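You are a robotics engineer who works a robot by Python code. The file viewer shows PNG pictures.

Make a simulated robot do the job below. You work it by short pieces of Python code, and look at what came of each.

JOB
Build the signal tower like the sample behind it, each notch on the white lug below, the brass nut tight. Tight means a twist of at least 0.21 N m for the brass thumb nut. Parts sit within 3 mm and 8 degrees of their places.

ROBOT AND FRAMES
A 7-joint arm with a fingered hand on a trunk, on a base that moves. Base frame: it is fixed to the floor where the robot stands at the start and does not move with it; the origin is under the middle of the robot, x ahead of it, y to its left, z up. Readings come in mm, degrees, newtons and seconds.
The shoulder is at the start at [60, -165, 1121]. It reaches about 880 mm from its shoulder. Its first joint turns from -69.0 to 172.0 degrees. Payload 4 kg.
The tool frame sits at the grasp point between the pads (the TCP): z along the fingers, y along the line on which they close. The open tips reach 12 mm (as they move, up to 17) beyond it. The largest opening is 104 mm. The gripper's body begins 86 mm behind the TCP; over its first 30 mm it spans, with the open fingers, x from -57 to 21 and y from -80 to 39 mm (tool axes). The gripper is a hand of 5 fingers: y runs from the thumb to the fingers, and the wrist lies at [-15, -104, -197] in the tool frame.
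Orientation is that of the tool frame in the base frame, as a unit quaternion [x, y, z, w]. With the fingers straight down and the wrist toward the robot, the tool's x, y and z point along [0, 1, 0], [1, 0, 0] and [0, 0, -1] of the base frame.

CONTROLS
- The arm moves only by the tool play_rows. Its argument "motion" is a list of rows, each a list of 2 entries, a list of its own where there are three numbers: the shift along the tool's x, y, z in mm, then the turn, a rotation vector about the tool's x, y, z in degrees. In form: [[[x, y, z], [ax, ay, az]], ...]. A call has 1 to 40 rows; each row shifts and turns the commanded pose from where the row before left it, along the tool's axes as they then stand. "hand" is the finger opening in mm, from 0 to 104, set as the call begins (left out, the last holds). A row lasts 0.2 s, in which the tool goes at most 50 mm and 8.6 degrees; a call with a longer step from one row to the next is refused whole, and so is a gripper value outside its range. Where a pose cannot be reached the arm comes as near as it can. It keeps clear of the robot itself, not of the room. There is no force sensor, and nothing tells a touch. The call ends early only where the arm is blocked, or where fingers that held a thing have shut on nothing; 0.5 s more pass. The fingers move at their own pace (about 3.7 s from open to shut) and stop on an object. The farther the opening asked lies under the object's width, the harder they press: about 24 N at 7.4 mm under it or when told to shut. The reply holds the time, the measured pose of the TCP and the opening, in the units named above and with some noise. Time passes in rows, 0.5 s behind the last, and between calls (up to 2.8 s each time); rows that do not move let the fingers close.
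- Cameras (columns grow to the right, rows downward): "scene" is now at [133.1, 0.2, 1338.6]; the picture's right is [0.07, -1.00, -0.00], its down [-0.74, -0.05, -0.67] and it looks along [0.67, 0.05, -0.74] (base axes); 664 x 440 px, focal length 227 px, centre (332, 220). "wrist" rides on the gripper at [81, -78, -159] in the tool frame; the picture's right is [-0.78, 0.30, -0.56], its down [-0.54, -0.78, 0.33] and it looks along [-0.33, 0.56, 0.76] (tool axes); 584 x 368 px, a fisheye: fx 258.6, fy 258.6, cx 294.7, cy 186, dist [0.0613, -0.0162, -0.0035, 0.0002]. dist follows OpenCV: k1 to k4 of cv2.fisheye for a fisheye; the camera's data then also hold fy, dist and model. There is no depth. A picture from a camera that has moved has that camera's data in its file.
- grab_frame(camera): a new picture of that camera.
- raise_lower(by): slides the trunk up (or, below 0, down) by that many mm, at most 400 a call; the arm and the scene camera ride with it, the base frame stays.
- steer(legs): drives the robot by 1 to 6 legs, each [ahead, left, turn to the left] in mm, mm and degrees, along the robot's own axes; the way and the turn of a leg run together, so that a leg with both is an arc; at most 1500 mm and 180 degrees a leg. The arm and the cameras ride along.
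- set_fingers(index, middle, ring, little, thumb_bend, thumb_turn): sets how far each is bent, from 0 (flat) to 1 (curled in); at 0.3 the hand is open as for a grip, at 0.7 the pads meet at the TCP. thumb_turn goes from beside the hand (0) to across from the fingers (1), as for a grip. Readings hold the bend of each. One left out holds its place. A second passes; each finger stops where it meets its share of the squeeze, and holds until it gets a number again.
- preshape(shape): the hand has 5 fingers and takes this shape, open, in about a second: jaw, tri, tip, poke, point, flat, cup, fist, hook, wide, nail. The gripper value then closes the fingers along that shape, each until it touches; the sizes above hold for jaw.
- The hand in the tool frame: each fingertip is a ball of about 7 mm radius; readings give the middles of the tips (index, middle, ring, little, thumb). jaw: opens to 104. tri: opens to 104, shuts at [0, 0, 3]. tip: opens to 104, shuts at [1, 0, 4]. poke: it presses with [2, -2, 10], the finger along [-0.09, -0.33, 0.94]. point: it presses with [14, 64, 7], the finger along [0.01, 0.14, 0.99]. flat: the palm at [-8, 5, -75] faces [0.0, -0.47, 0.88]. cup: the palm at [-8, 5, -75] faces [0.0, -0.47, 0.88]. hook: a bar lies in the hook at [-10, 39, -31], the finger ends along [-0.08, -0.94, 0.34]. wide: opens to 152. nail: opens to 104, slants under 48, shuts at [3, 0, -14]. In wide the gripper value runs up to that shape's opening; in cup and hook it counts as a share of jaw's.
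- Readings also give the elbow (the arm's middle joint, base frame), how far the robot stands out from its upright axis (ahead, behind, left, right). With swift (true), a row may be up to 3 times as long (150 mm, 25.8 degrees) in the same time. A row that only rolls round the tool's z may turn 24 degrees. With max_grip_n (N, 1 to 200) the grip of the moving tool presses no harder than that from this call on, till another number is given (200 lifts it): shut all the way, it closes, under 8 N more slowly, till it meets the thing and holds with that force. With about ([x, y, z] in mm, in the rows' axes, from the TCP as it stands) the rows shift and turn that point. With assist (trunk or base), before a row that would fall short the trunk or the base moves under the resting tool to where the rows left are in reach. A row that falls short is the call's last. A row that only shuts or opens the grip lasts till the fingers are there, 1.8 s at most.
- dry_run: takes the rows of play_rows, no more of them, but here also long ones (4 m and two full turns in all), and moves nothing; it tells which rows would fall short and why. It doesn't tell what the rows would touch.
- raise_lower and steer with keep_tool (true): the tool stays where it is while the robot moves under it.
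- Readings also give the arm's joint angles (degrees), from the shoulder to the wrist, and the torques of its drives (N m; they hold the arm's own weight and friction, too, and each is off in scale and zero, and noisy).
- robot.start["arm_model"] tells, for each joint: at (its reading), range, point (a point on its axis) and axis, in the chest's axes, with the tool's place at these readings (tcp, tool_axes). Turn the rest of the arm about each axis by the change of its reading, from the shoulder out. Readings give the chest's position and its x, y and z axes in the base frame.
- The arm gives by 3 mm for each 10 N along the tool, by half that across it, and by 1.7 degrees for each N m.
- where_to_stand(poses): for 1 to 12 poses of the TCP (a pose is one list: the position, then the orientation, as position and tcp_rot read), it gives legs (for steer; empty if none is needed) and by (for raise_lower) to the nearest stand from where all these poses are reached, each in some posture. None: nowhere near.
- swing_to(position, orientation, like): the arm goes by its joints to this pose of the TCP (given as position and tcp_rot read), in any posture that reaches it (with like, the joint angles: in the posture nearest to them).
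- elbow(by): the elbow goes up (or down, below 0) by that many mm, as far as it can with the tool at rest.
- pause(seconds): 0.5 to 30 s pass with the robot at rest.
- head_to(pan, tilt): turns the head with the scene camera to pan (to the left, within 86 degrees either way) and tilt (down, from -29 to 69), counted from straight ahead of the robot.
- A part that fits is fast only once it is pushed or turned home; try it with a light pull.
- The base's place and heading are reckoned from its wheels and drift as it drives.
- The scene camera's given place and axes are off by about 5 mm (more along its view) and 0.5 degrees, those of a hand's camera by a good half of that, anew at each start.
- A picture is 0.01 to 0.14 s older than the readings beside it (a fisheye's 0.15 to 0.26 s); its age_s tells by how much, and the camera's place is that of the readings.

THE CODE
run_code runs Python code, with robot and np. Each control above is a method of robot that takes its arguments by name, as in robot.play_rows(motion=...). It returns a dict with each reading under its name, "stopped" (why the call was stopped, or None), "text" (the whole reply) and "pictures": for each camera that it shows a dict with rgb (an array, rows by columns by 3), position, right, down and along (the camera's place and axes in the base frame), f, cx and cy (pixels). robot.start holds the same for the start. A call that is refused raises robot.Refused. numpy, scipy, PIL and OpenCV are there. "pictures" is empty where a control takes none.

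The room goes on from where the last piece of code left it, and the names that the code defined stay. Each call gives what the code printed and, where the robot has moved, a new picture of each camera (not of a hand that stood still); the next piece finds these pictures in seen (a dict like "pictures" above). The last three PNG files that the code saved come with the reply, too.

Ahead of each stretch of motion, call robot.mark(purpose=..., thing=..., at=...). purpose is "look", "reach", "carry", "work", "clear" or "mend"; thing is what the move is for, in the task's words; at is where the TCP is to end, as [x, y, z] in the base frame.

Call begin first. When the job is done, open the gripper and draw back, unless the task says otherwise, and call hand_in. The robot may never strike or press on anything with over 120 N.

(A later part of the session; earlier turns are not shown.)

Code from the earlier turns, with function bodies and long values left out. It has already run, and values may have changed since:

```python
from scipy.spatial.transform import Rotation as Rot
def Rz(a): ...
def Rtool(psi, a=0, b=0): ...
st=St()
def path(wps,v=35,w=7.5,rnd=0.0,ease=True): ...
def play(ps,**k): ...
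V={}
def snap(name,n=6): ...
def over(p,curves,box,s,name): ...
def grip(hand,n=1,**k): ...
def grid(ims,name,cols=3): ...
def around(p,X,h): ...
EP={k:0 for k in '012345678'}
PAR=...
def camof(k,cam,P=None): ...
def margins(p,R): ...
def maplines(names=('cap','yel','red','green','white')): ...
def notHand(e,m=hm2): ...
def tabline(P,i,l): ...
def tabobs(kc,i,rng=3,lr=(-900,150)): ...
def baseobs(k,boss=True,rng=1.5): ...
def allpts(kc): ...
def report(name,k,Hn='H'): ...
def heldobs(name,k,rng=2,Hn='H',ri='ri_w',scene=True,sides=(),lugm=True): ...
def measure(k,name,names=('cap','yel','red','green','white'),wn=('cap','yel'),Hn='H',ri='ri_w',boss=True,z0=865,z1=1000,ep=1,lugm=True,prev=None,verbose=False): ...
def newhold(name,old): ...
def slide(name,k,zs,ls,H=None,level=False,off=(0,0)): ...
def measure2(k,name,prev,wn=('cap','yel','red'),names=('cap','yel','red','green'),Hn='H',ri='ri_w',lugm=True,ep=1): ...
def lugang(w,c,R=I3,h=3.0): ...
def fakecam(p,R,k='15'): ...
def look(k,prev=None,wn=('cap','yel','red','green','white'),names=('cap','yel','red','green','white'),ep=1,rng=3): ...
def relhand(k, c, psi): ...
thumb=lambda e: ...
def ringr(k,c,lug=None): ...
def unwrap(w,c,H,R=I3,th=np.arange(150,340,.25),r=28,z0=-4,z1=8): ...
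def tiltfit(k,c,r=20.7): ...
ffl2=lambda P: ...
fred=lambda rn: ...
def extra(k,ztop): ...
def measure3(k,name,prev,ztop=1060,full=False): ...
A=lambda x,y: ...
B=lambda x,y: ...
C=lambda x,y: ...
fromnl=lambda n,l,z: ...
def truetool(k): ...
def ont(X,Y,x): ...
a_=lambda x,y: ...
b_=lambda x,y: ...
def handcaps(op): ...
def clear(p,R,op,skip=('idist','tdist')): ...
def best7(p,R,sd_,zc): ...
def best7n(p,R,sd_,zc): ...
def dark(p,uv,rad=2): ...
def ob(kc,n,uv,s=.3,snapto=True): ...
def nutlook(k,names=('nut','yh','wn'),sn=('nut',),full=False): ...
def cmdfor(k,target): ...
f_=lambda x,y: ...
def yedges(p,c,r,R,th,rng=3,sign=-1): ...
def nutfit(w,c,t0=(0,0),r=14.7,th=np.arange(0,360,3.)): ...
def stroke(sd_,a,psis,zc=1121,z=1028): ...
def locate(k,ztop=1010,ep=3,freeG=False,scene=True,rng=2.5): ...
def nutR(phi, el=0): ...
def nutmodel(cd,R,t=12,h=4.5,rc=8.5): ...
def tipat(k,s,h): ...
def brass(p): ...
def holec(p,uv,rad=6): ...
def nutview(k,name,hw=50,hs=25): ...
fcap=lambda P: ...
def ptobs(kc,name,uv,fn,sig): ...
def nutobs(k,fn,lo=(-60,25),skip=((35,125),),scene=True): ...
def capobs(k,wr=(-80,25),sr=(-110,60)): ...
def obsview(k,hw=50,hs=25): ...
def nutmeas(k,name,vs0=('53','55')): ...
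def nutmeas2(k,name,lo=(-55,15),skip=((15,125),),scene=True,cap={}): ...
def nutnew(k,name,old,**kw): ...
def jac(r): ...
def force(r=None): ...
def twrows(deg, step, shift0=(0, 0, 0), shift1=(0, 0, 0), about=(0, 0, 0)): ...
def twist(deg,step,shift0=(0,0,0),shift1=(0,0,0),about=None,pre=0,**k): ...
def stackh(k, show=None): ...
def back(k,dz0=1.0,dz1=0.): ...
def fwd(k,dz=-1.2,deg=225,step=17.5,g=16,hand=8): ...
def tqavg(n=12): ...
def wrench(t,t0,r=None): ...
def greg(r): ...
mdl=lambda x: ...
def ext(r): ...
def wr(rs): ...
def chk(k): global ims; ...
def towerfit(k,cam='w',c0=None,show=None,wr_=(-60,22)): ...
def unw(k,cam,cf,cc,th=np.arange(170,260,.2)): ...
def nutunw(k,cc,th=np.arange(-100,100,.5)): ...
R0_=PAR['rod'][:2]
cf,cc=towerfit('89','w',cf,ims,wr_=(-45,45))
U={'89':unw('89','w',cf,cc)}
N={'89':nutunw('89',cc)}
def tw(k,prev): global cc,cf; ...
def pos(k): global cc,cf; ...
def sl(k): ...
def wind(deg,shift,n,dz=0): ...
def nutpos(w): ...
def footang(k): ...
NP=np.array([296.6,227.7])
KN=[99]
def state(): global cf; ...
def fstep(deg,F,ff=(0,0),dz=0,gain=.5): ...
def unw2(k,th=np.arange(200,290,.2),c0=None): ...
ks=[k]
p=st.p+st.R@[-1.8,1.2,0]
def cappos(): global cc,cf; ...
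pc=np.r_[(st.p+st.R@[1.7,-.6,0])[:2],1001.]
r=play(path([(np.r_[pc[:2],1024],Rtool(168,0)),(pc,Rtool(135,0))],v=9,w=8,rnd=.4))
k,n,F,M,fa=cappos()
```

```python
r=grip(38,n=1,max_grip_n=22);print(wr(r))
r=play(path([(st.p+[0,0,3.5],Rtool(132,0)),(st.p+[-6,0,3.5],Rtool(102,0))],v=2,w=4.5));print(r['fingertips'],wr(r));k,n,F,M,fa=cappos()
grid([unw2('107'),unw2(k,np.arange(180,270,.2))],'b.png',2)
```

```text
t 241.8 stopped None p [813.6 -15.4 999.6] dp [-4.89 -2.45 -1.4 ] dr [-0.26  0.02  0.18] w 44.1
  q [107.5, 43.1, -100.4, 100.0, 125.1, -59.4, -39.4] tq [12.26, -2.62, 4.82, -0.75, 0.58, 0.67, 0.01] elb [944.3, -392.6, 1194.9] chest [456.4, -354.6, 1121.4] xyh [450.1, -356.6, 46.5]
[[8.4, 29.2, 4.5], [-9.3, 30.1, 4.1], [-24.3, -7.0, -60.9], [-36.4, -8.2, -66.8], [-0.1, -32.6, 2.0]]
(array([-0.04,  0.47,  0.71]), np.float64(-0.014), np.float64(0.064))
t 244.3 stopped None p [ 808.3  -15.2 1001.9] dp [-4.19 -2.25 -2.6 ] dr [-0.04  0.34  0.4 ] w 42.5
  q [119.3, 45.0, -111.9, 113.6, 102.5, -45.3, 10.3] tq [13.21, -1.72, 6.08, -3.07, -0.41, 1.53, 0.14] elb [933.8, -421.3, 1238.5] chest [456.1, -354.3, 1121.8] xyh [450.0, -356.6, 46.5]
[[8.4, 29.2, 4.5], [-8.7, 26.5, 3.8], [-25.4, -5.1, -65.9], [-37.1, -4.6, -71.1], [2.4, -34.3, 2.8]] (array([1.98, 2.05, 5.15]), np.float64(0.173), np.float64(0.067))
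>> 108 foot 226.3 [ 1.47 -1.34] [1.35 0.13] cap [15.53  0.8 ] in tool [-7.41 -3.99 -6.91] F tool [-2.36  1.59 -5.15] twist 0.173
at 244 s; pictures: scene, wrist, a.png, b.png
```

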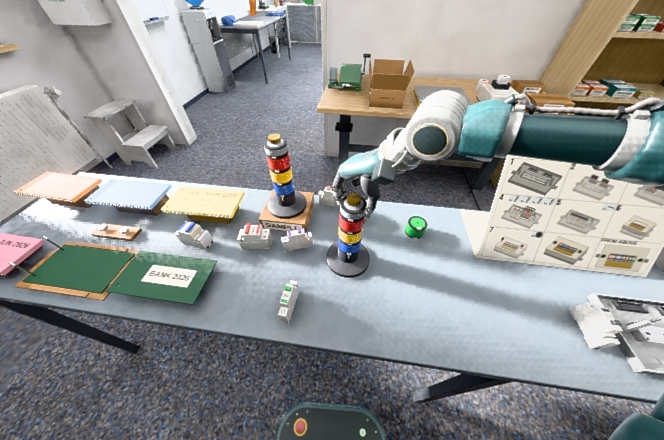

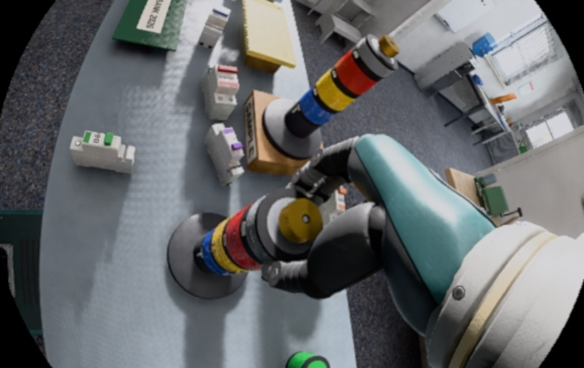

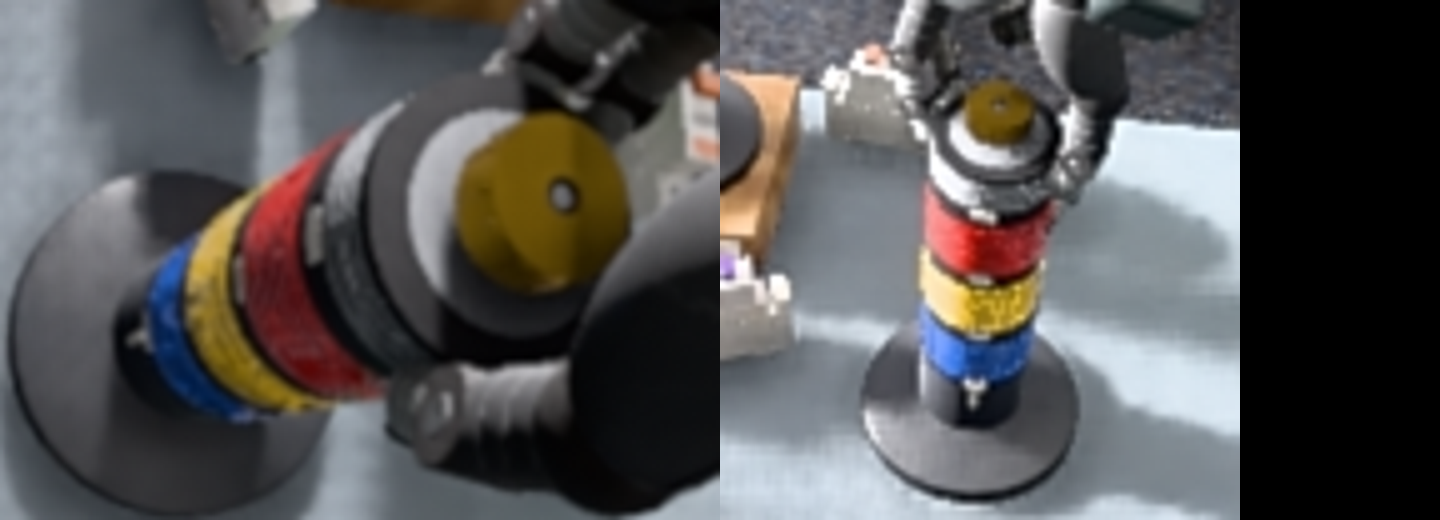

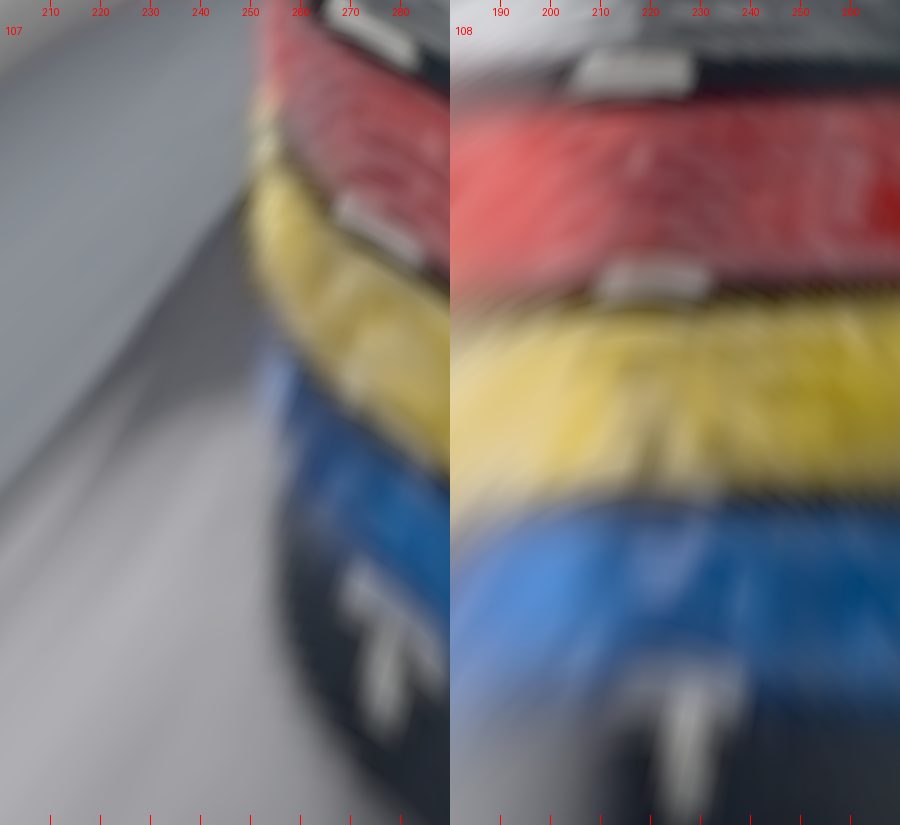

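```python
def cappos():
    global cf,cc
    k=str(KN[0]);KN[0]+=1;snap(k);EP[k]=3;ims=[];fa,cf=footang(k);a,cc=towerfit(k,'w',cf,ims,wr_=(-45,25));tp,tR=truetool(k);F,M,_=wr(st.r);n=tR.T@(np.r_[cc,1009.4]-tp)
    print('>>',k,'foot',fa,cf-R0_,a-R0_,'cap',cc-R0_,'in tool',n,'F tool',st.R.T@F,'twist',M);U[k]=unw2(k,np.arange(180,270,.2));N[k]=nutunw(k,cc)
    p=camof(k,'s');grid([over(V[k]['w'],[],(165,170,345,300),4,None),over(p,[],around(p,PAR['rod']-[0,0,100],52),5,None)],'a.png',2);return k,n,F,M,fa
k0,n,F,M,fa=cappos()
p=st.p+st.R@[np.clip(n[0]*.5+1,0,4),-.8,0]+[0,0,-5]
r=play(path([(p,Rtool(108,0)),(p,Rtool(120,0))],v=2.5,w=3.5));print(r['fingertips']);k,n,F,M,fa=cappos()
grid([U[k0],U[k]],'b.png',2);grid([N[k0],N[k]],'c.png',1)
```

```text
>> 109 foot 226.1 [ 1.53 -1.4 ] [1.4 0.1] cap [2.89 0.79] in tool [ 4.92 -1.23 -6.83] F tool [-2.36  1.59 -5.15] twist 0.173
t 246.2 stopped None p [805.7 -15.6 999.8] dp [-3.57 -1.15  0.3 ] dr [0.38 0.34 0.13] w 43.2
  q [112.6, 45.2, -105.4, 107.7, 116.1, -50.2, -18.0] tq [9.35, -3.13, 2.87, -0.45, 0.2, -0.35, -0.1] elb [939.5, -410.9, 1212.8] chest [455.9, -354.6, 1121.3] xyh [450.1, -356.5, 46.5]
[[9.4, 30.4, 3.9], [-9.5, 27.1, 2.9], [-25.4, -5.1, -65.9], [-37.1, -4.6, -71.1], [1.2, -33.8, 2.0]]
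>> 110 foot 226.2 [ 1.55 -1.49] [ 1.33 -1.38] cap [ 1.97 -1.24] in tool [ 3.93 -0.42 -9.  ] F tool [ 0.83 -2.45  3.35] twist -0.127
at 246 s; pictures: scene, wrist, a.png, b.png, c.png
```

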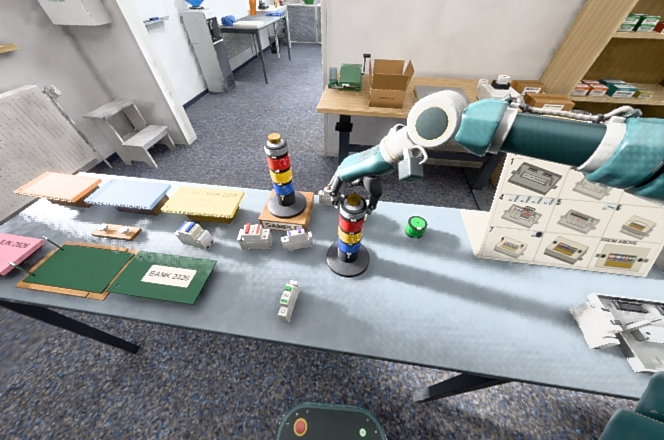

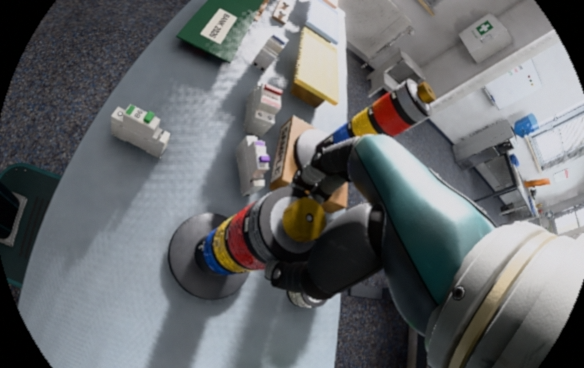

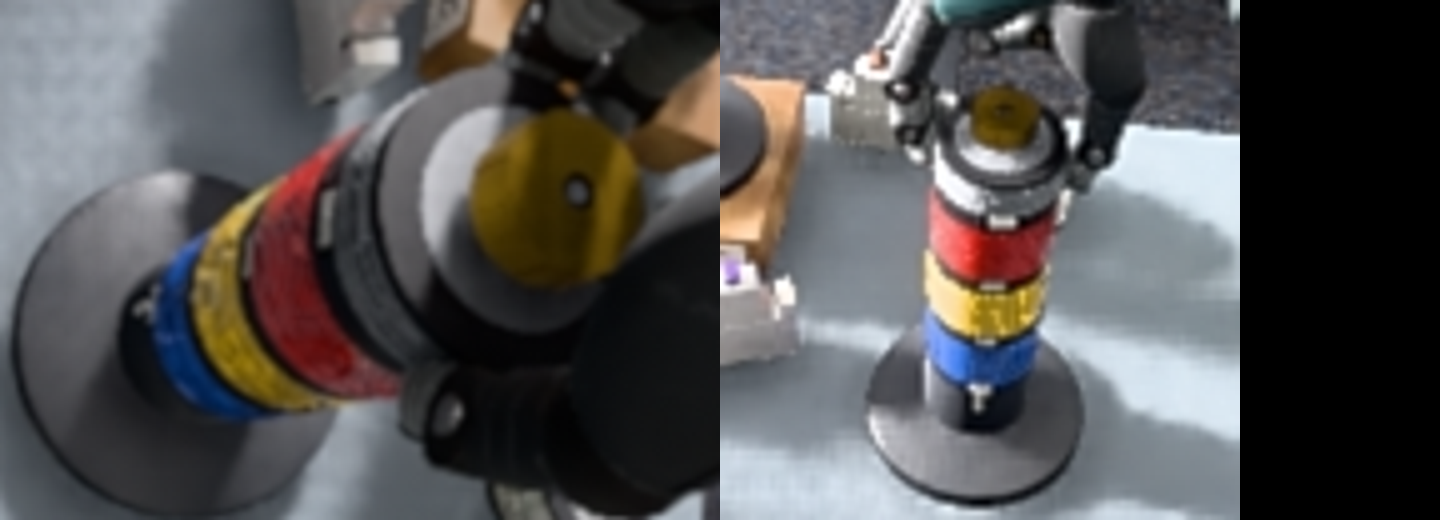

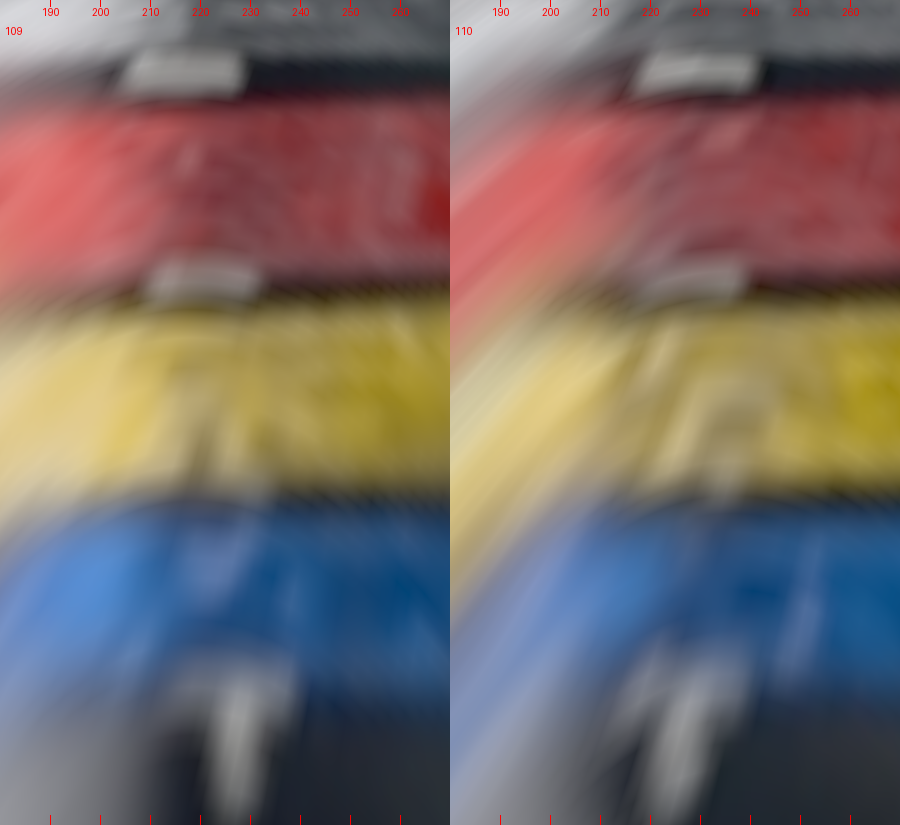

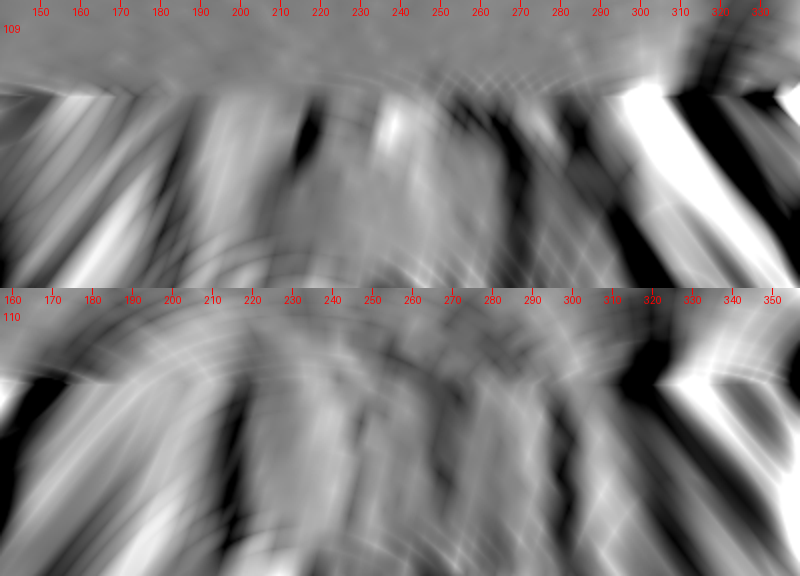

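```python
p=st.p+st.R@[-.3,1.0,0]+[0,0,1]
r=play(path([(p,Rtool(111,0))],v=2.5,w=3));print(r['fingertips']);k0=k;k,n,F,M,fa=cappos()
grid([U[k0],U[k],sl(k)],'b.png',3);grid([N[k0],N[k]],'c.png',1)
```

```text
t 247.4 stopped None p [805.3 -15.8 999.8] dp [-3.73 -2.36 -0.7 ] dr [0.  0.  0.2] w 43.2
  q [116.6, 45.0, -109.6, 111.0, 109.6, -46.5, -4.0] tq [9.85, -2.74, 3.23, -1.6, -0.07, 0.31, 0.0] elb [934.1, -415.3, 1228.7] chest [454.6, -355.0, 1121.2] xyh [450.1, -356.6, 46.4]
[[9.8, 29.1, 3.7], [-7.6, 27.3, 3.4], [-25.4, -5.1, -65.9], [-37.1, -4.6, -71.1], [-2.1, -32.9, 2.6]]
>> 111 foot 226.3 [ 1.51 -1.46] [ 2.29 -2.15] cap [ 2.82 -1.17] in tool [ 3.03 -0.79 -8.81] F tool [-1.21 -0.49  2.49] twist 0.066
111 s lugs base..red [(np.float64(223.8), np.float64(27.2)), (np.float64(188.5), np.float64(16.2)), (np.float64(225.3), np.float64(18.6)), (np.float64(226.0), np.float64(22.0))]
at 247 s; pictures: scene, wrist, a.png, b.png, c.png
```

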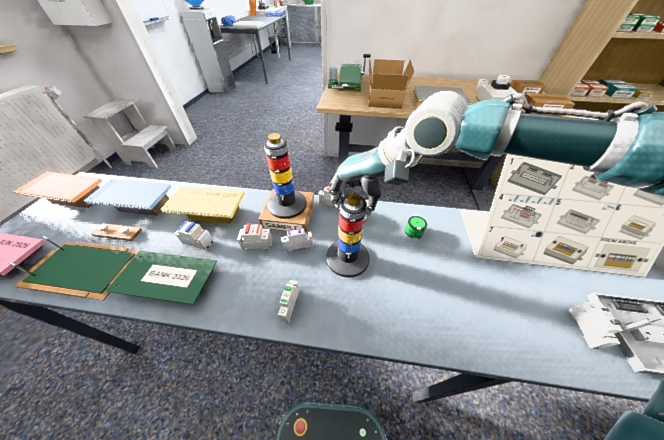

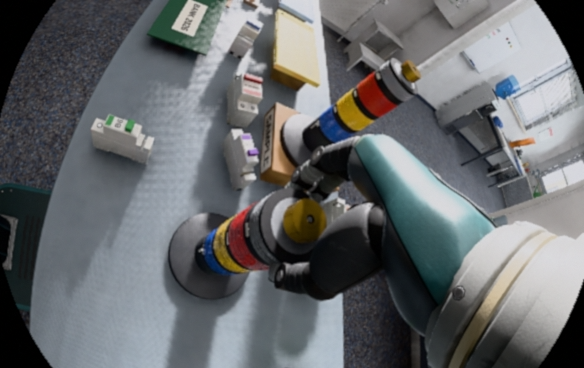

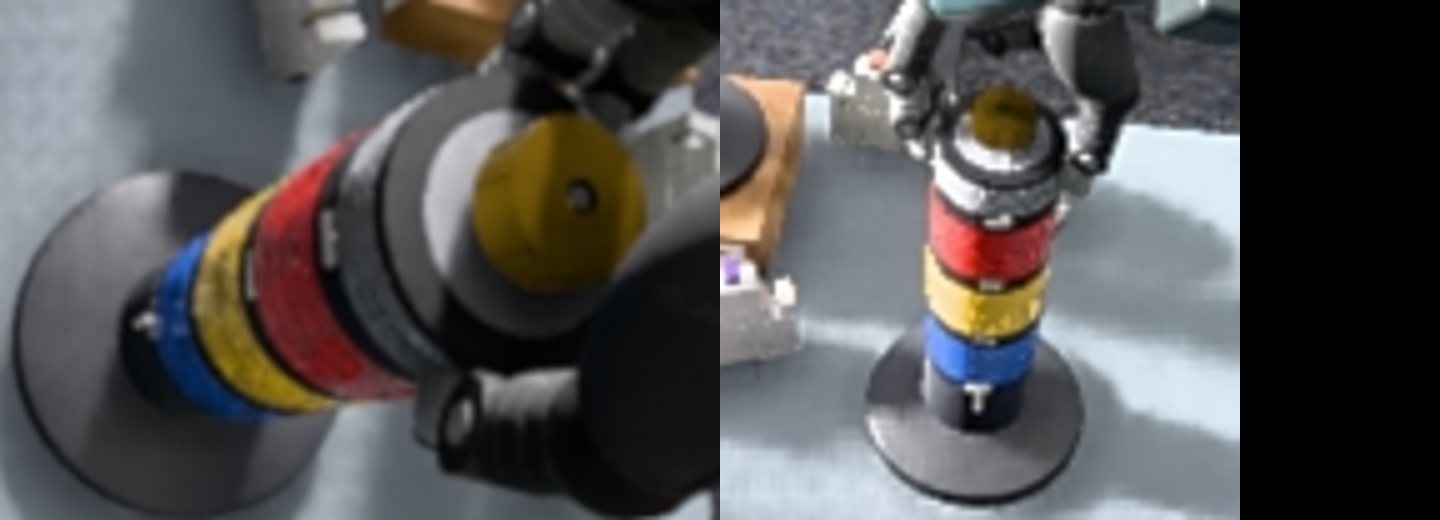

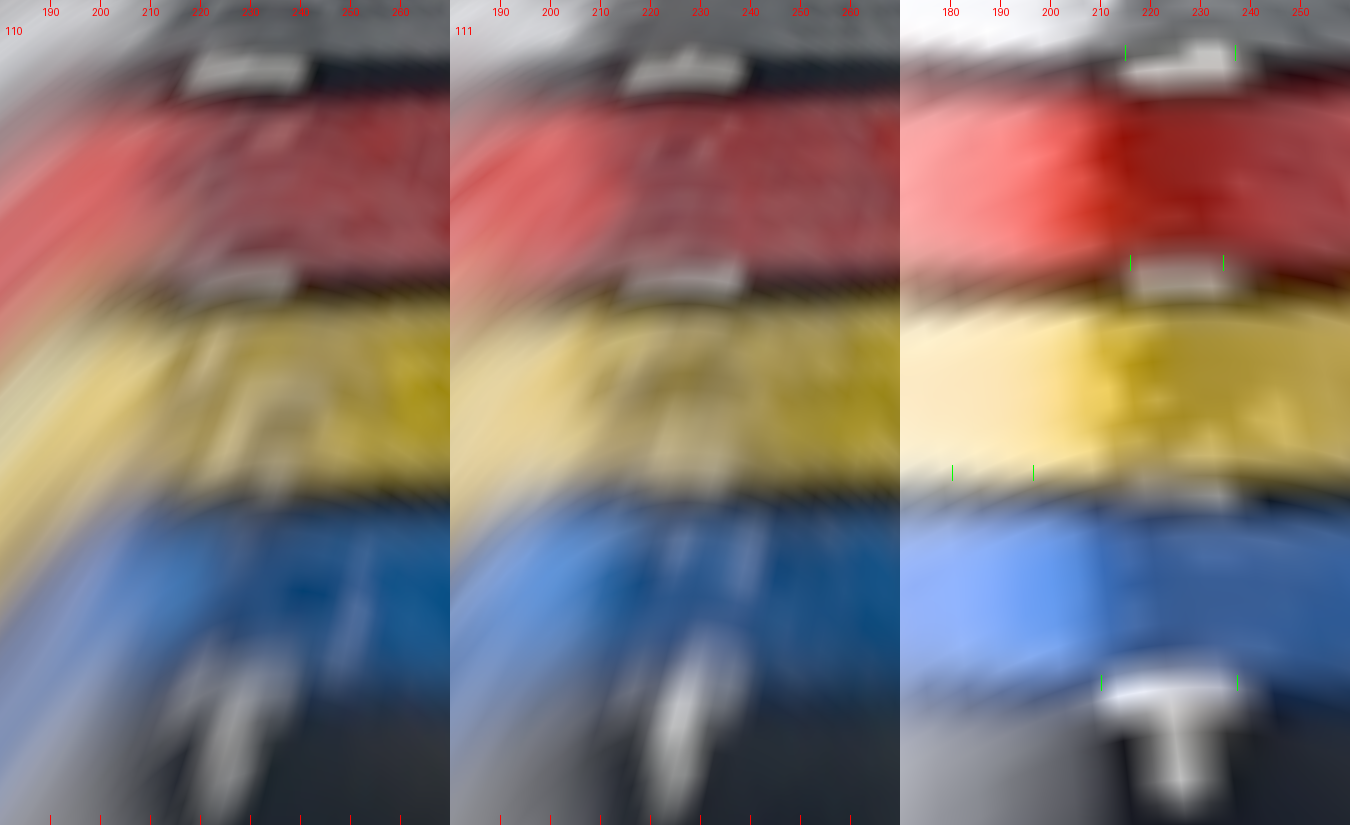

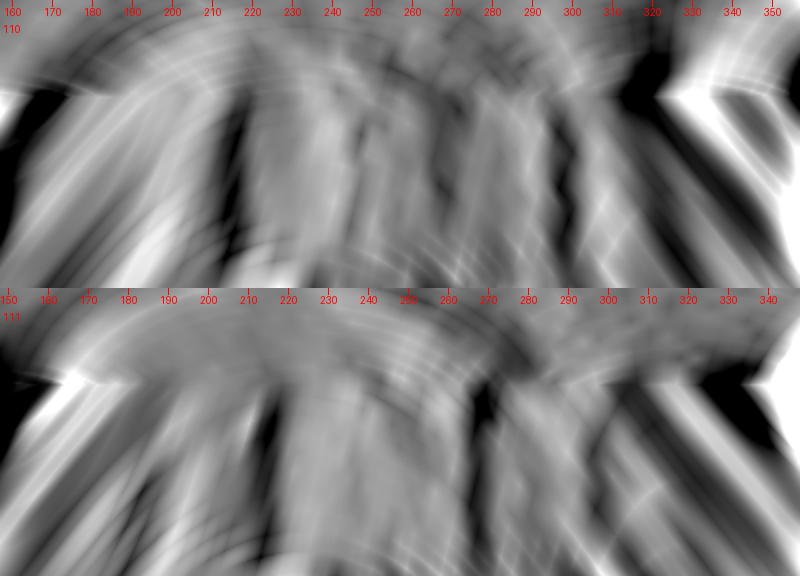

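```python
pn=np.array([806.2,-15.2,1026.5])
robot.mark(purpose='mend',thing='brass nut',at=list(map(float,pn)))
r=grip(66)
if r['width']>57:
    r=play(path([(np.r_[pn[:2],1029],Rtool(128,0))],v=9,w=7,ease=False))
    r=play(path([(pn+[0,0,2.5],Rtool(155,0)),(pn,Rtool(168,0))],w=8.4),hand=36);print(r['fingertips'],wr(r))
NP[:]=(295,229);k,n,th,F,M,fa=state()
grid([sl(k),over(V[k]['w'],[NP[None]],(255,190,335,270),5,None)],'b.png',2);N[k].save('a.png')
```

```text
t 248.9 stopped None p [806.7 -14.4 998.8] dp [-2.33 -0.96 -1.7 ] dr [-0.36  0.05 -0.13] w 65.6
  q [116.8, 44.8, -109.8, 111.0, 109.4, -46.6, -3.6] tq [10.7, -3.41, 4.56, -1.12, 0.18, 0.73, 0.01] elb [936.0, -414.0, 1229.0] chest [455.9, -356.1, 1120.7] xyh [450.2, -356.5, 46.5]
[[9.3, 39.7, 4.1], [-7.6, 40.4, 3.7], [-25.2, -8.0, -58.0], [-37.8, -6.9, -63.0], [0.1, -42.2, 2.6]]
t 250.1 stopped None p [ 802.9  -16.5 1027.7] dp [-3.3 -1.3 -1.3] dr [0.   0.   0.28] w 65.6
  q [112.1, 44.0, -100.5, 103.7, 122.6, -57.7, -28.0] tq [11.16, -3.1, 4.62, -1.16, 0.58, 0.56, -0.03] elb [938.9, -405.8, 1213.4] chest [456.0, -355.9, 1120.7] xyh [450.1, -356.5, 46.5]
t 251.8 stopped None p [ 802.1  -17.9 1025.5] dp [-4.1 -2.7 -1. ] dr [0.02 0.16 0.23] w 36.0
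  q [104.0, 34.7, -93.3, 87.4, 135.8, -81.7, -69.9] tq [13.13, -1.26, 4.29, -0.57, 0.76, 0.23, 0.08] elb [936.0, -341.4, 1188.8] chest [454.7, -353.5, 1121.5] xyh [450.1, -356.5, 46.5]
[[9.3, 25.0, 3.6], [-9.5, 24.8, 4.5], [-24.8, -7.8, -54.7], [-37.0, -8.3, -62.2], [0.4, -25.6, 2.3]] (array([ 0.6 , -0.17,  0.42]), np.float64(0.084), np.float64(0.061))
>> 112 psi 168 nut [-1.07  1.01  0.38] thumb x 0.4 F tool [ 0.04 -0.63 -0.42] twist 0.084 foot 225.9 [ 1.56 -1.5 ]
112 s lugs base..red [(np.float64(226.7), np.float64(20.6)), (np.float64(226.2), np.float64(18.8)), (np.float64(227.2), np.float64(23.6)), (np.float64(225.2), np.float64(22.4))]
at 252 s; pictures: scene, wrist, b.png, a.png
```

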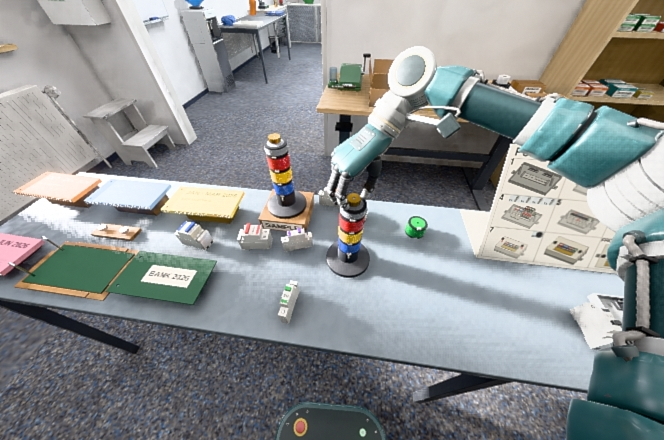

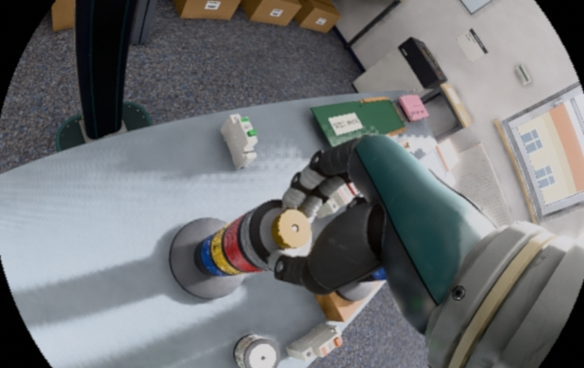

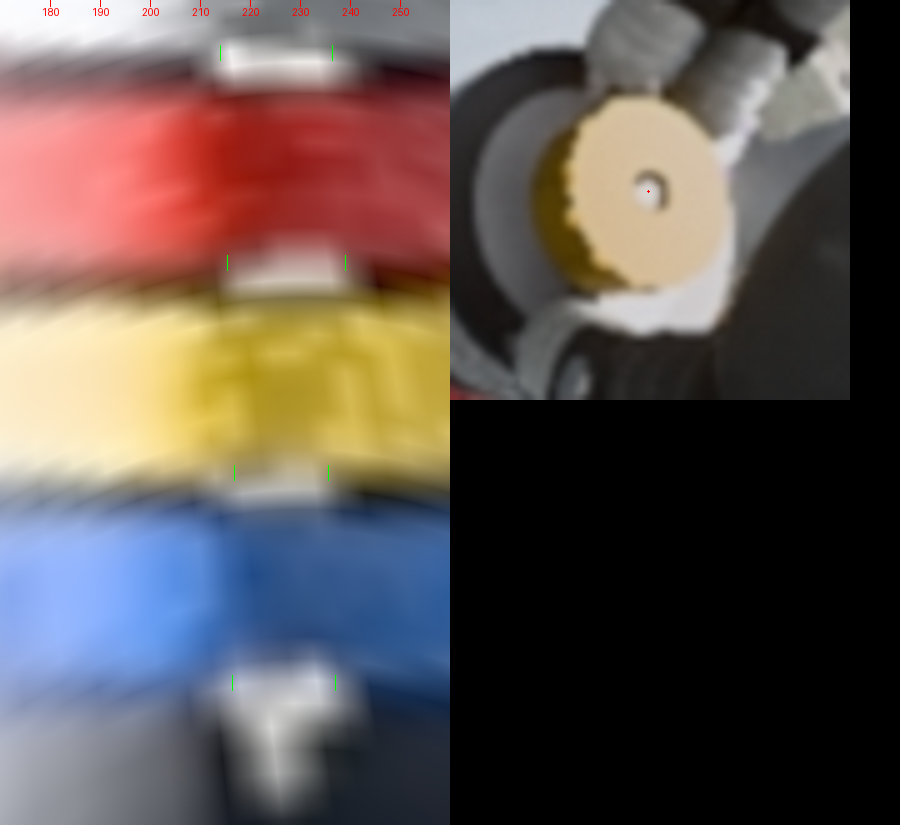

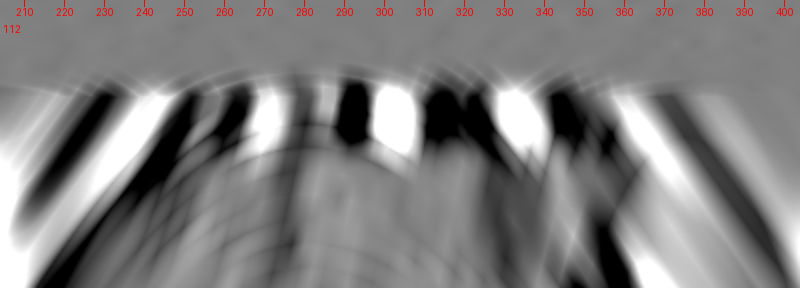

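```python
robot.mark(purpose='work',thing='brass nut',at=list(map(float,st.p)))
r=play([(st.p+st.R@[-1.0,.3,0]+[0,0,-1.0],st.R)]*4,hand=8,max_grip_n=200);F=wr(r)[0];print(r['fingertips'],st.R.T@F)
def cw(deg,F,ff=(0,0),dz=0):
    p=st.p+np.r_[np.clip(-F[:2]*.5,-2,2),dz];R=st.R.copy();n=int(np.ceil(deg/7.5))+1;ts=np.cumsum(np.r_[.5,np.ones(n-2),.5])/(n-1)
    r=play([(p+R@np.r_[ff,0]*t,Rz(-deg*t)@R) for t in ts]);print([r['fingertips'][i] for i in (0,1,4)])
    if r['stopped']: st.p=np.array(r['position'],float);st.R=Rot.from_quat(r['tcp_rot']).as_matrix()
    return r
ks=[k];us=[]
for i in range(3):
    r=cw(25,F);k,n,th,F,M,fa=state();ks.append(k);us.append(sl(k))
    if r['stopped'] or abs(th-n[0])>5 or abs(n[0])>4.5 or fa<220: break
grid([N[j] for j in ks],'a.png',1);grid(us+[unw2(k,np.arange(180,270,.2))],'b.png',4)
```

```text
t 253.1 stopped None p [ 804.1  -17.  1023.9] dp [-2.01 -2.84 -1.6 ] dr [-0.16  0.02 -0.09] w 20.0
  q [103.9, 34.5, -93.3, 87.0, 135.5, -82.0, -69.8] tq [12.91, -0.63, 4.59, -0.18, 0.94, -0.18, 0.05] elb [932.1, -340.4, 1188.1] chest [454.8, -353.1, 1121.5] xyh [450.1, -356.5, 46.5]
[[9.2, 16.7, 3.0], [-8.9, 16.0, 3.4], [-24.9, -7.1, -60.5], [-36.4, -8.4, -66.5], [0.7, -16.2, 2.0]] [ 1.64 -0.9  -1.26]
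t 254.6 stopped None p [ 802.9  -16.5 1024.2] dp [-2.95 -3.24 -1.3 ] dr [-0.15  0.05 -0.02] w 18.8
  q [108.0, 41.1, -97.3, 97.6, 129.5, -65.5, -45.5] tq [12.66, -2.88, 5.31, -0.59, 0.9, 1.31, 0.12] elb [940.7, -384.7, 1205.0] chest [455.2, -354.7, 1121.6] xyh [450.2, -356.6, 46.4]
[[8.9, 16.4, 3.3], [-7.8, 16.1, 3.7], [-0.8, -16.8, 2.1]]
>> 113 psi 143 nut [-0.    0.81 -0.92] thumb x -0.8 F tool [-1.19  3.04 -1.12] twist 0.131 foot 227.9 [ 1.4  -1.15]
113 s lugs base..red [(np.float64(231.9), np.float64(15.4)), (np.float64(188.8), np.float64(10.0)), (np.float64(225.5), np.float64(23.0)), (np.float64(226.1), np.float64(26.6))]
t 256.0 stopped None p [ 803.   -16.9 1024.1] dp [-3.7  -2.25 -1.4 ] dr [-0.33 -0.08  0.24] w 18.7
  q [116.3, 44.7, -105.6, 107.9, 117.2, -51.9, -14.6] tq [11.82, -2.23, 4.85, -2.13, -0.06, 1.12, 0.02] elb [934.4, -409.6, 1230.9] chest [454.7, -355.1, 1122.0] xyh [450.1, -356.5, 46.5]
[[8.9, 16.4, 3.3], [-7.8, 16.1, 3.7], [-0.8, -16.8, 2.1]]
>> 114 psi 118 nut [ 0.06  0.89 -1.2 ] thumb x -0.8 F tool [-2.08  0.72 -1.37] twist 0.071 foot 226.2 [ 1.58 -1.28]
114 s lugs base..red [(np.float64(219.1), np.float64(17.8)), (np.float64(188.7), np.float64(16.2)), (np.float64(225.6), np.float64(18.4)), (np.float64(225.9), np.float64(22.2))]
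t 257.7 stopped None p [ 804.1  -17.4 1024.5] dp [-1.86 -1.94 -1.  ] dr [-0.    0.11  0.44] w 18.7
  q [126.3, 43.6, -115.0, 116.5, 98.3, -45.9, 25.5] tq [11.27, -3.73, 5.03, -2.47, 0.04, 1.04, 0.02] elb [922.4, -424.2, 1265.9] chest [456.1, -355.3, 1122.3] xyh [450.2, -356.6, 46.4]
[[9.4, 17.0, 3.7], [-7.8, 16.1, 3.7], [0.9, -17.1, 2.4]]
>> 115 psi 93 nut [ 1.08  0.76 -2.07] thumb x 0.9 F tool [ 0.69  0.37 -2.58] twist -0.048 foot 226.8 [ 1.53 -1.41]
115 s lugs base..red [(np.float64(224.4), np.float64(27.2)), (np.float64(183.5), np.float64(19.0)), (np.float64(226.1), np.float64(19.0)), (np.float64(224.4), np.float64(26.4))]
at 258 s; pictures: scene, wrist, a.png, b.png
```

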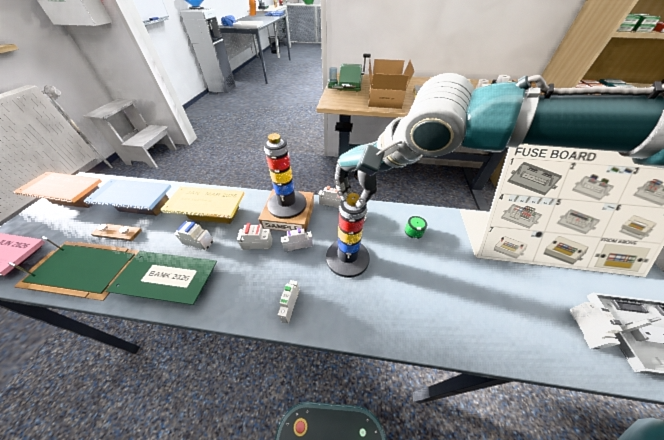

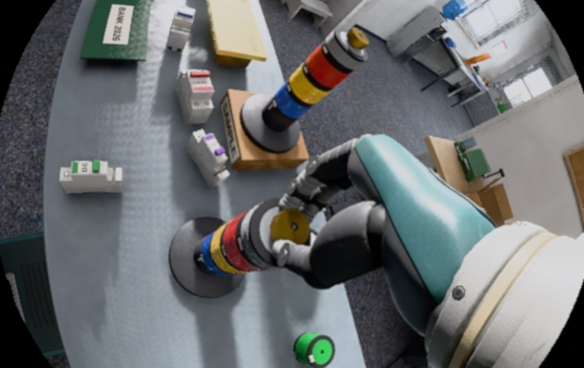

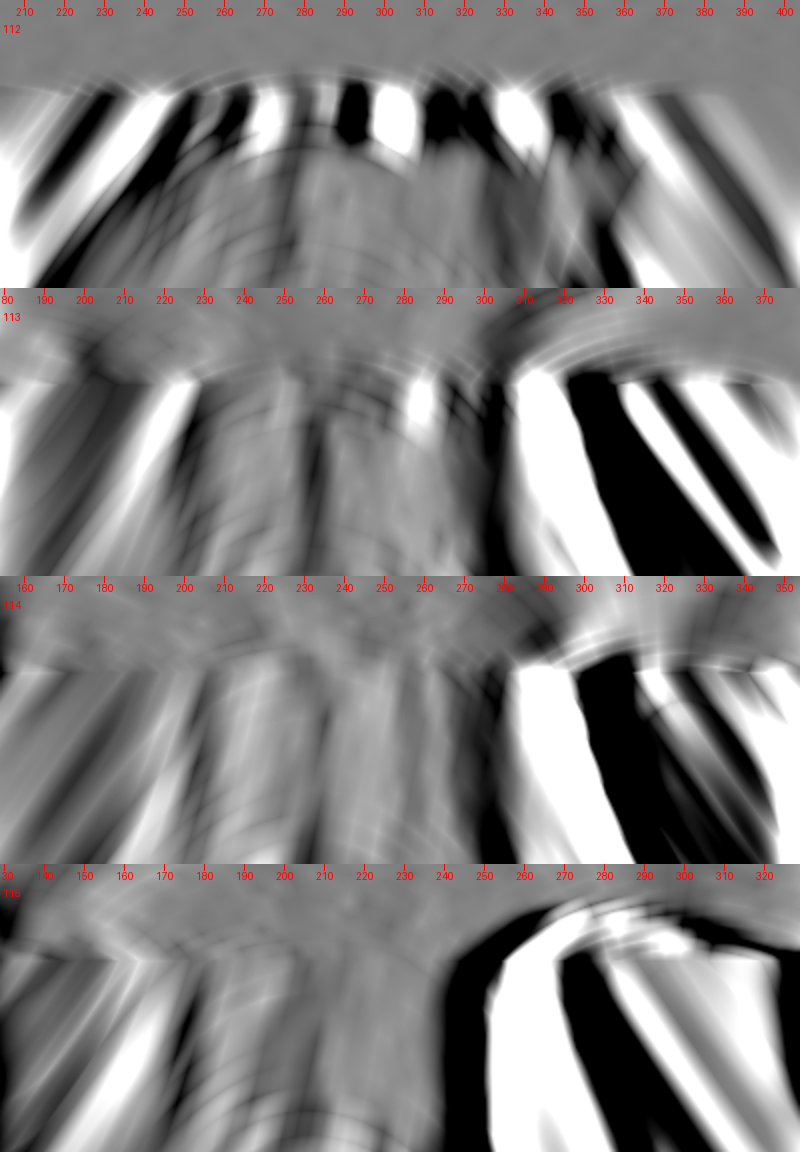

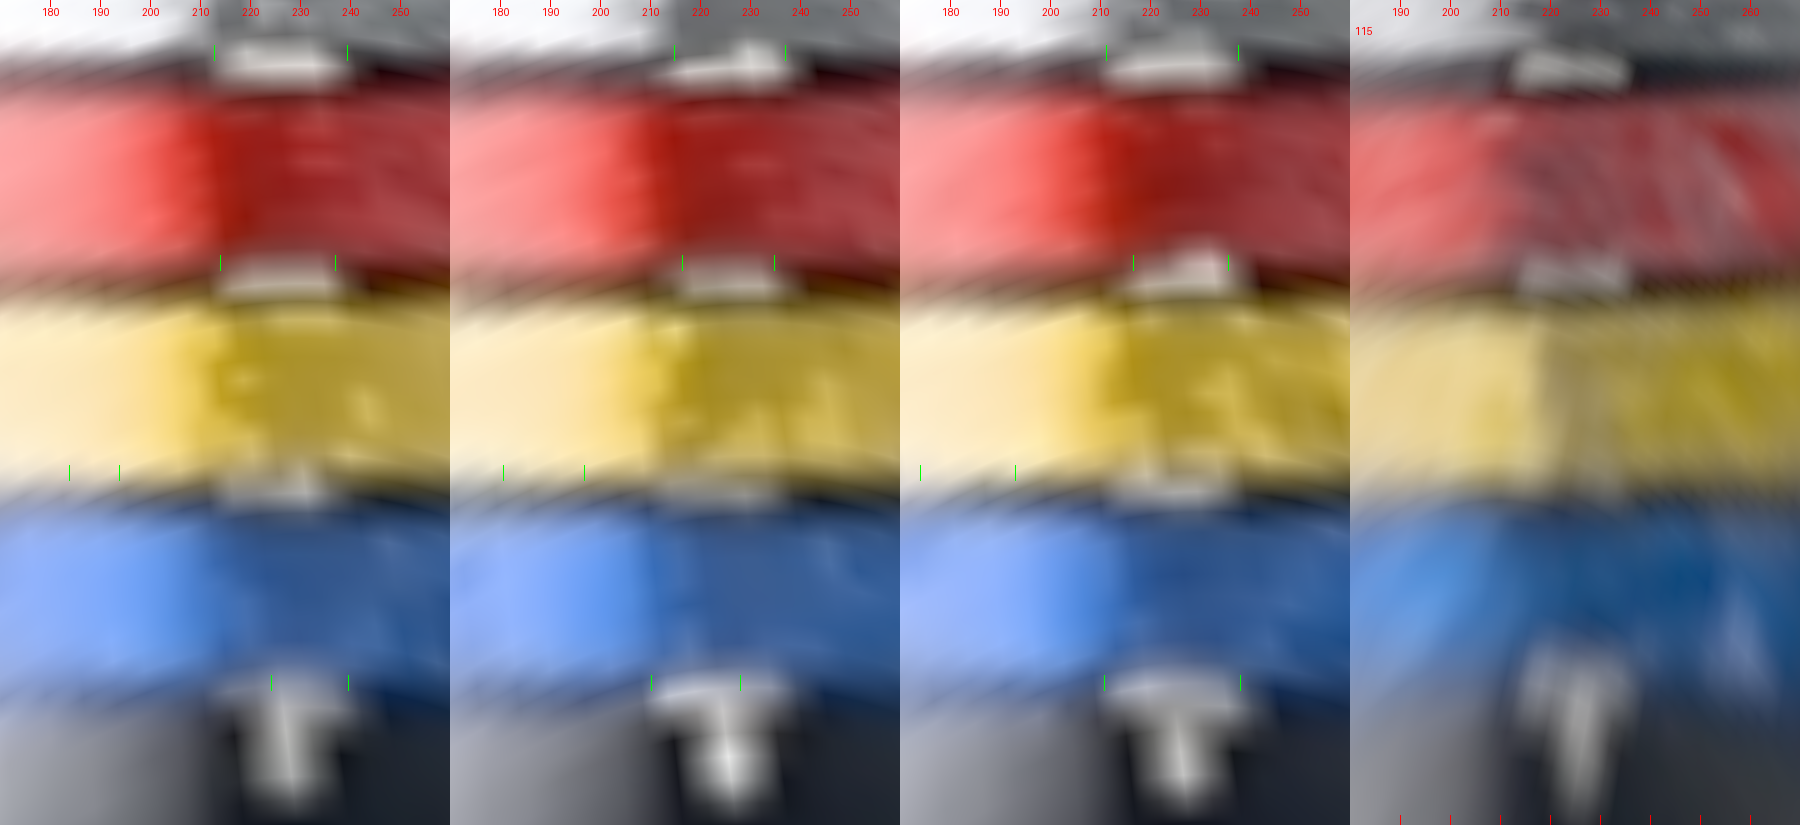

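```python
ks=[k];us=[]
for i in range(3):
    r=cw(18,F,dz=float(np.clip(-(F[2]+1.5)*.45,-2,1)));k,n,th,F,M,fa=state();ks.append(k);us.append(unw2(k,np.arange(180,270,.2)))
    if r['stopped'] or abs(th-n[0])>4.5 or abs(n[0])>4 or fa<222 or M>.2: break
grid([N[j] for j in ks],'a.png',1);grid(us+[sl(k)],'b.png',4)
```

```text
t 259.0 stopped None p [ 802.6  -17.5 1024.2] dp [-3.71 -1.87  0.54] dr [0.13 0.1  0.41] w 18.5
  q [131.4, 39.7, -119.1, 120.5, 86.1, -49.6, 55.1] tq [9.97, -2.1, 3.1, -2.82, -0.49, -0.32, 0.02] elb [907.2, -411.9, 1291.8] chest [453.4, -355.1, 1122.2] xyh [450.1, -356.5, 46.5]
[[8.4, 15.1, 3.4], [-8.5, 16.7, 3.9], [-2.4, -16.1, 2.0]]
>> 116 psi 75 nut [ 0.51  0.77 -2.39] thumb x -2.4 F tool [-2.59 -1.35 -0.6 ] twist 0.139 foot 226.2 [ 1.59 -1.23]
t 260.2 stopped None p [ 801.   -17.1 1022.4] dp [-4.24 -2.46 -0.32] dr [ 0.3  -0.21  0.73] w 17.6
  q [134.2, 33.8, -120.7, 121.7, 81.0, -57.5, 79.2] tq [9.19, -2.67, 2.06, -3.37, -0.83, -0.52, 0.19] elb [889.4, -389.5, 1315.4] chest [454.8, -356.0, 1121.9] xyh [450.1, -356.6, 46.5]
[[10.5, 14.1, 3.3], [-7.6, 15.9, 4.3], [-1.3, -17.2, 2.1]]
>> 117 psi 57 nut [ 0.12  0.13 -2.64] thumb x -1.3 F tool [-1.54  2.96  2.55] twist 0.286 foot 226.2 [ 1.55 -1.19]
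117 s lugs base..red [(np.float64(225.9), np.float64(21.0)), (np.float64(188.1), np.float64(17.0)), (np.float64(224.5), np.float64(19.0)), (np.float64(225.4), np.float64(22.0))]
at 260 s; pictures: scene, wrist, a.png, b.png
```

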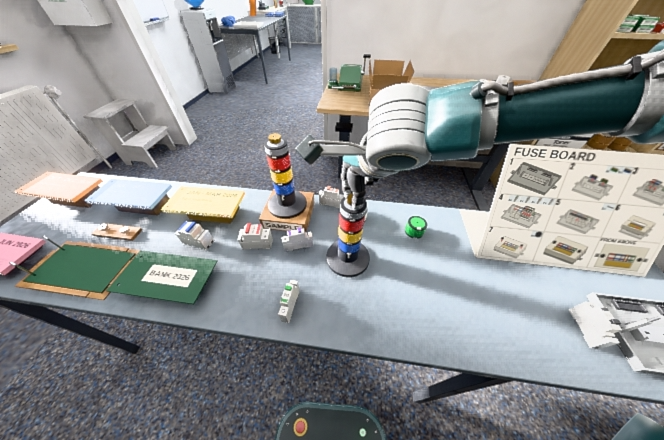

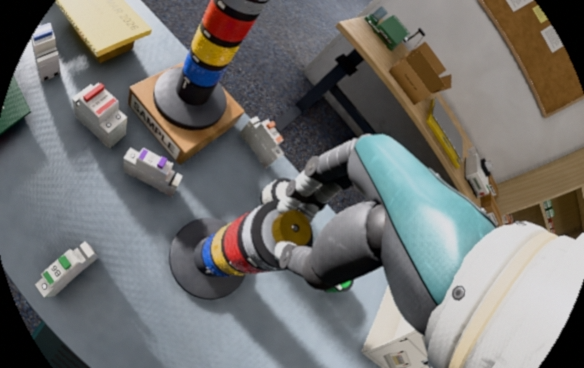

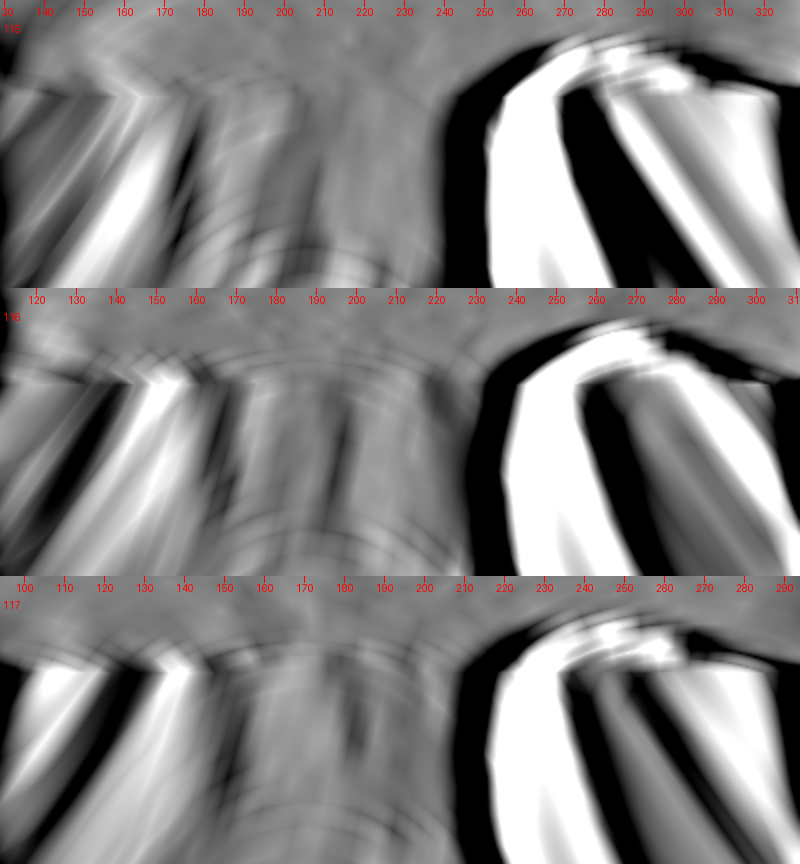

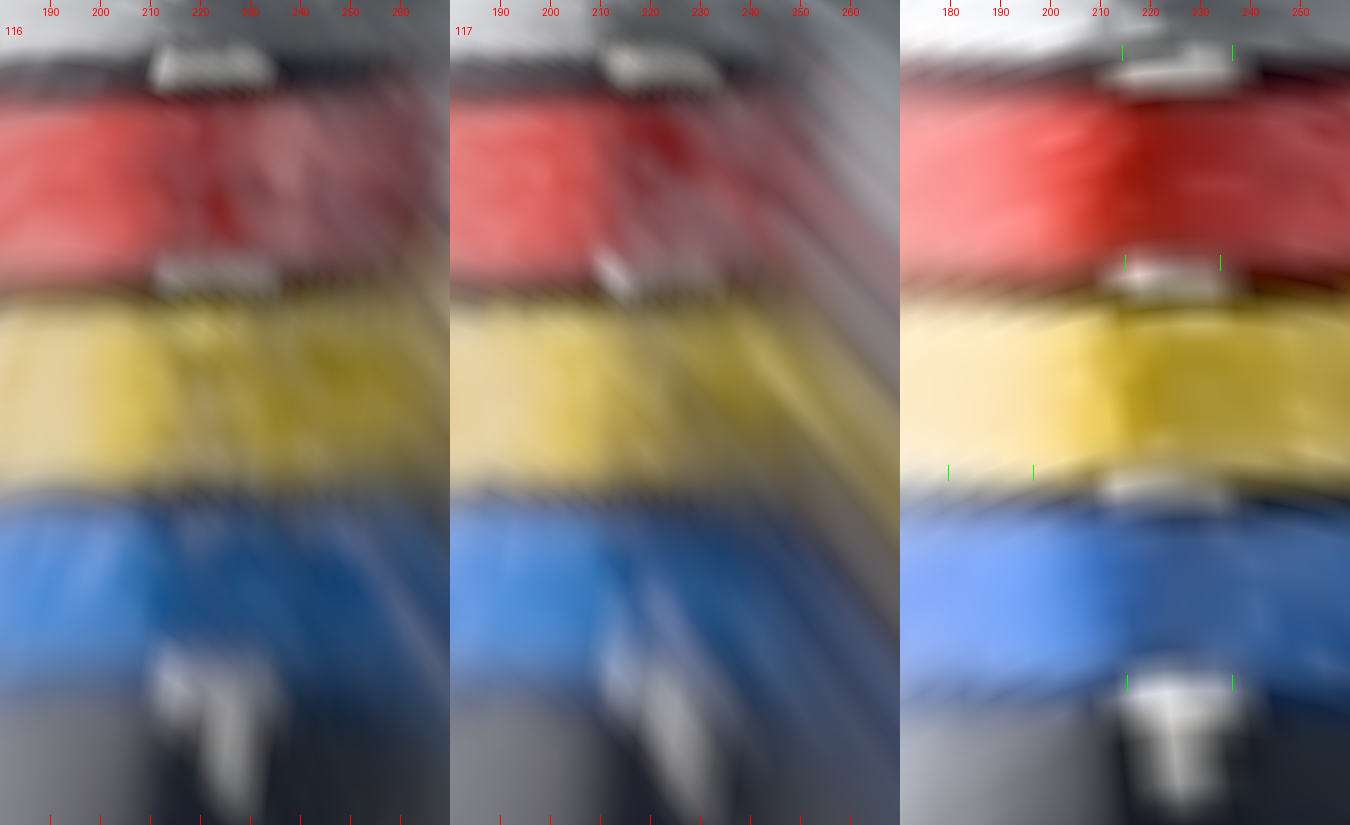

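```python
import inspect
robot.mark(purpose='work',thing='brass nut',at=[801,-17,1022.4])
r=cw(13,F); k,n,th,F,M,fa=state()
grid([N['116'],N['117'],N[k]],'ribs.png',1)
```

```text
t 261.1 stopped None p [ 799.5  -18.8 1023.4] dp [-4.28 -3.34  0.68] dr [ 0.27 -0.24  0.72] w 18.6
  q [135.1, 29.4, -120.5, 121.5, 81.5, -64.8, 93.7] tq [8.48, -0.93, 1.6, -2.64, -0.3, -0.87, 0.09] elb [874.6, -368.6, 1329.1] chest [455.0, -355.0, 1121.7] xyh [450.2, -356.5, 46.5]
[[10.5, 14.1, 3.3], [-11.0, 15.8, 4.2], [-0.9, -16.9, 1.7]]
>> 118 psi 44 nut [-1.64  1.64 -1.39] thumb x -0.9 F tool [-2.41  0.51  2.65] twist 0.248 foot 226.0 [ 1.49 -1.3 ]
at 261 s; pictures: scene, wrist, ribs.png
```

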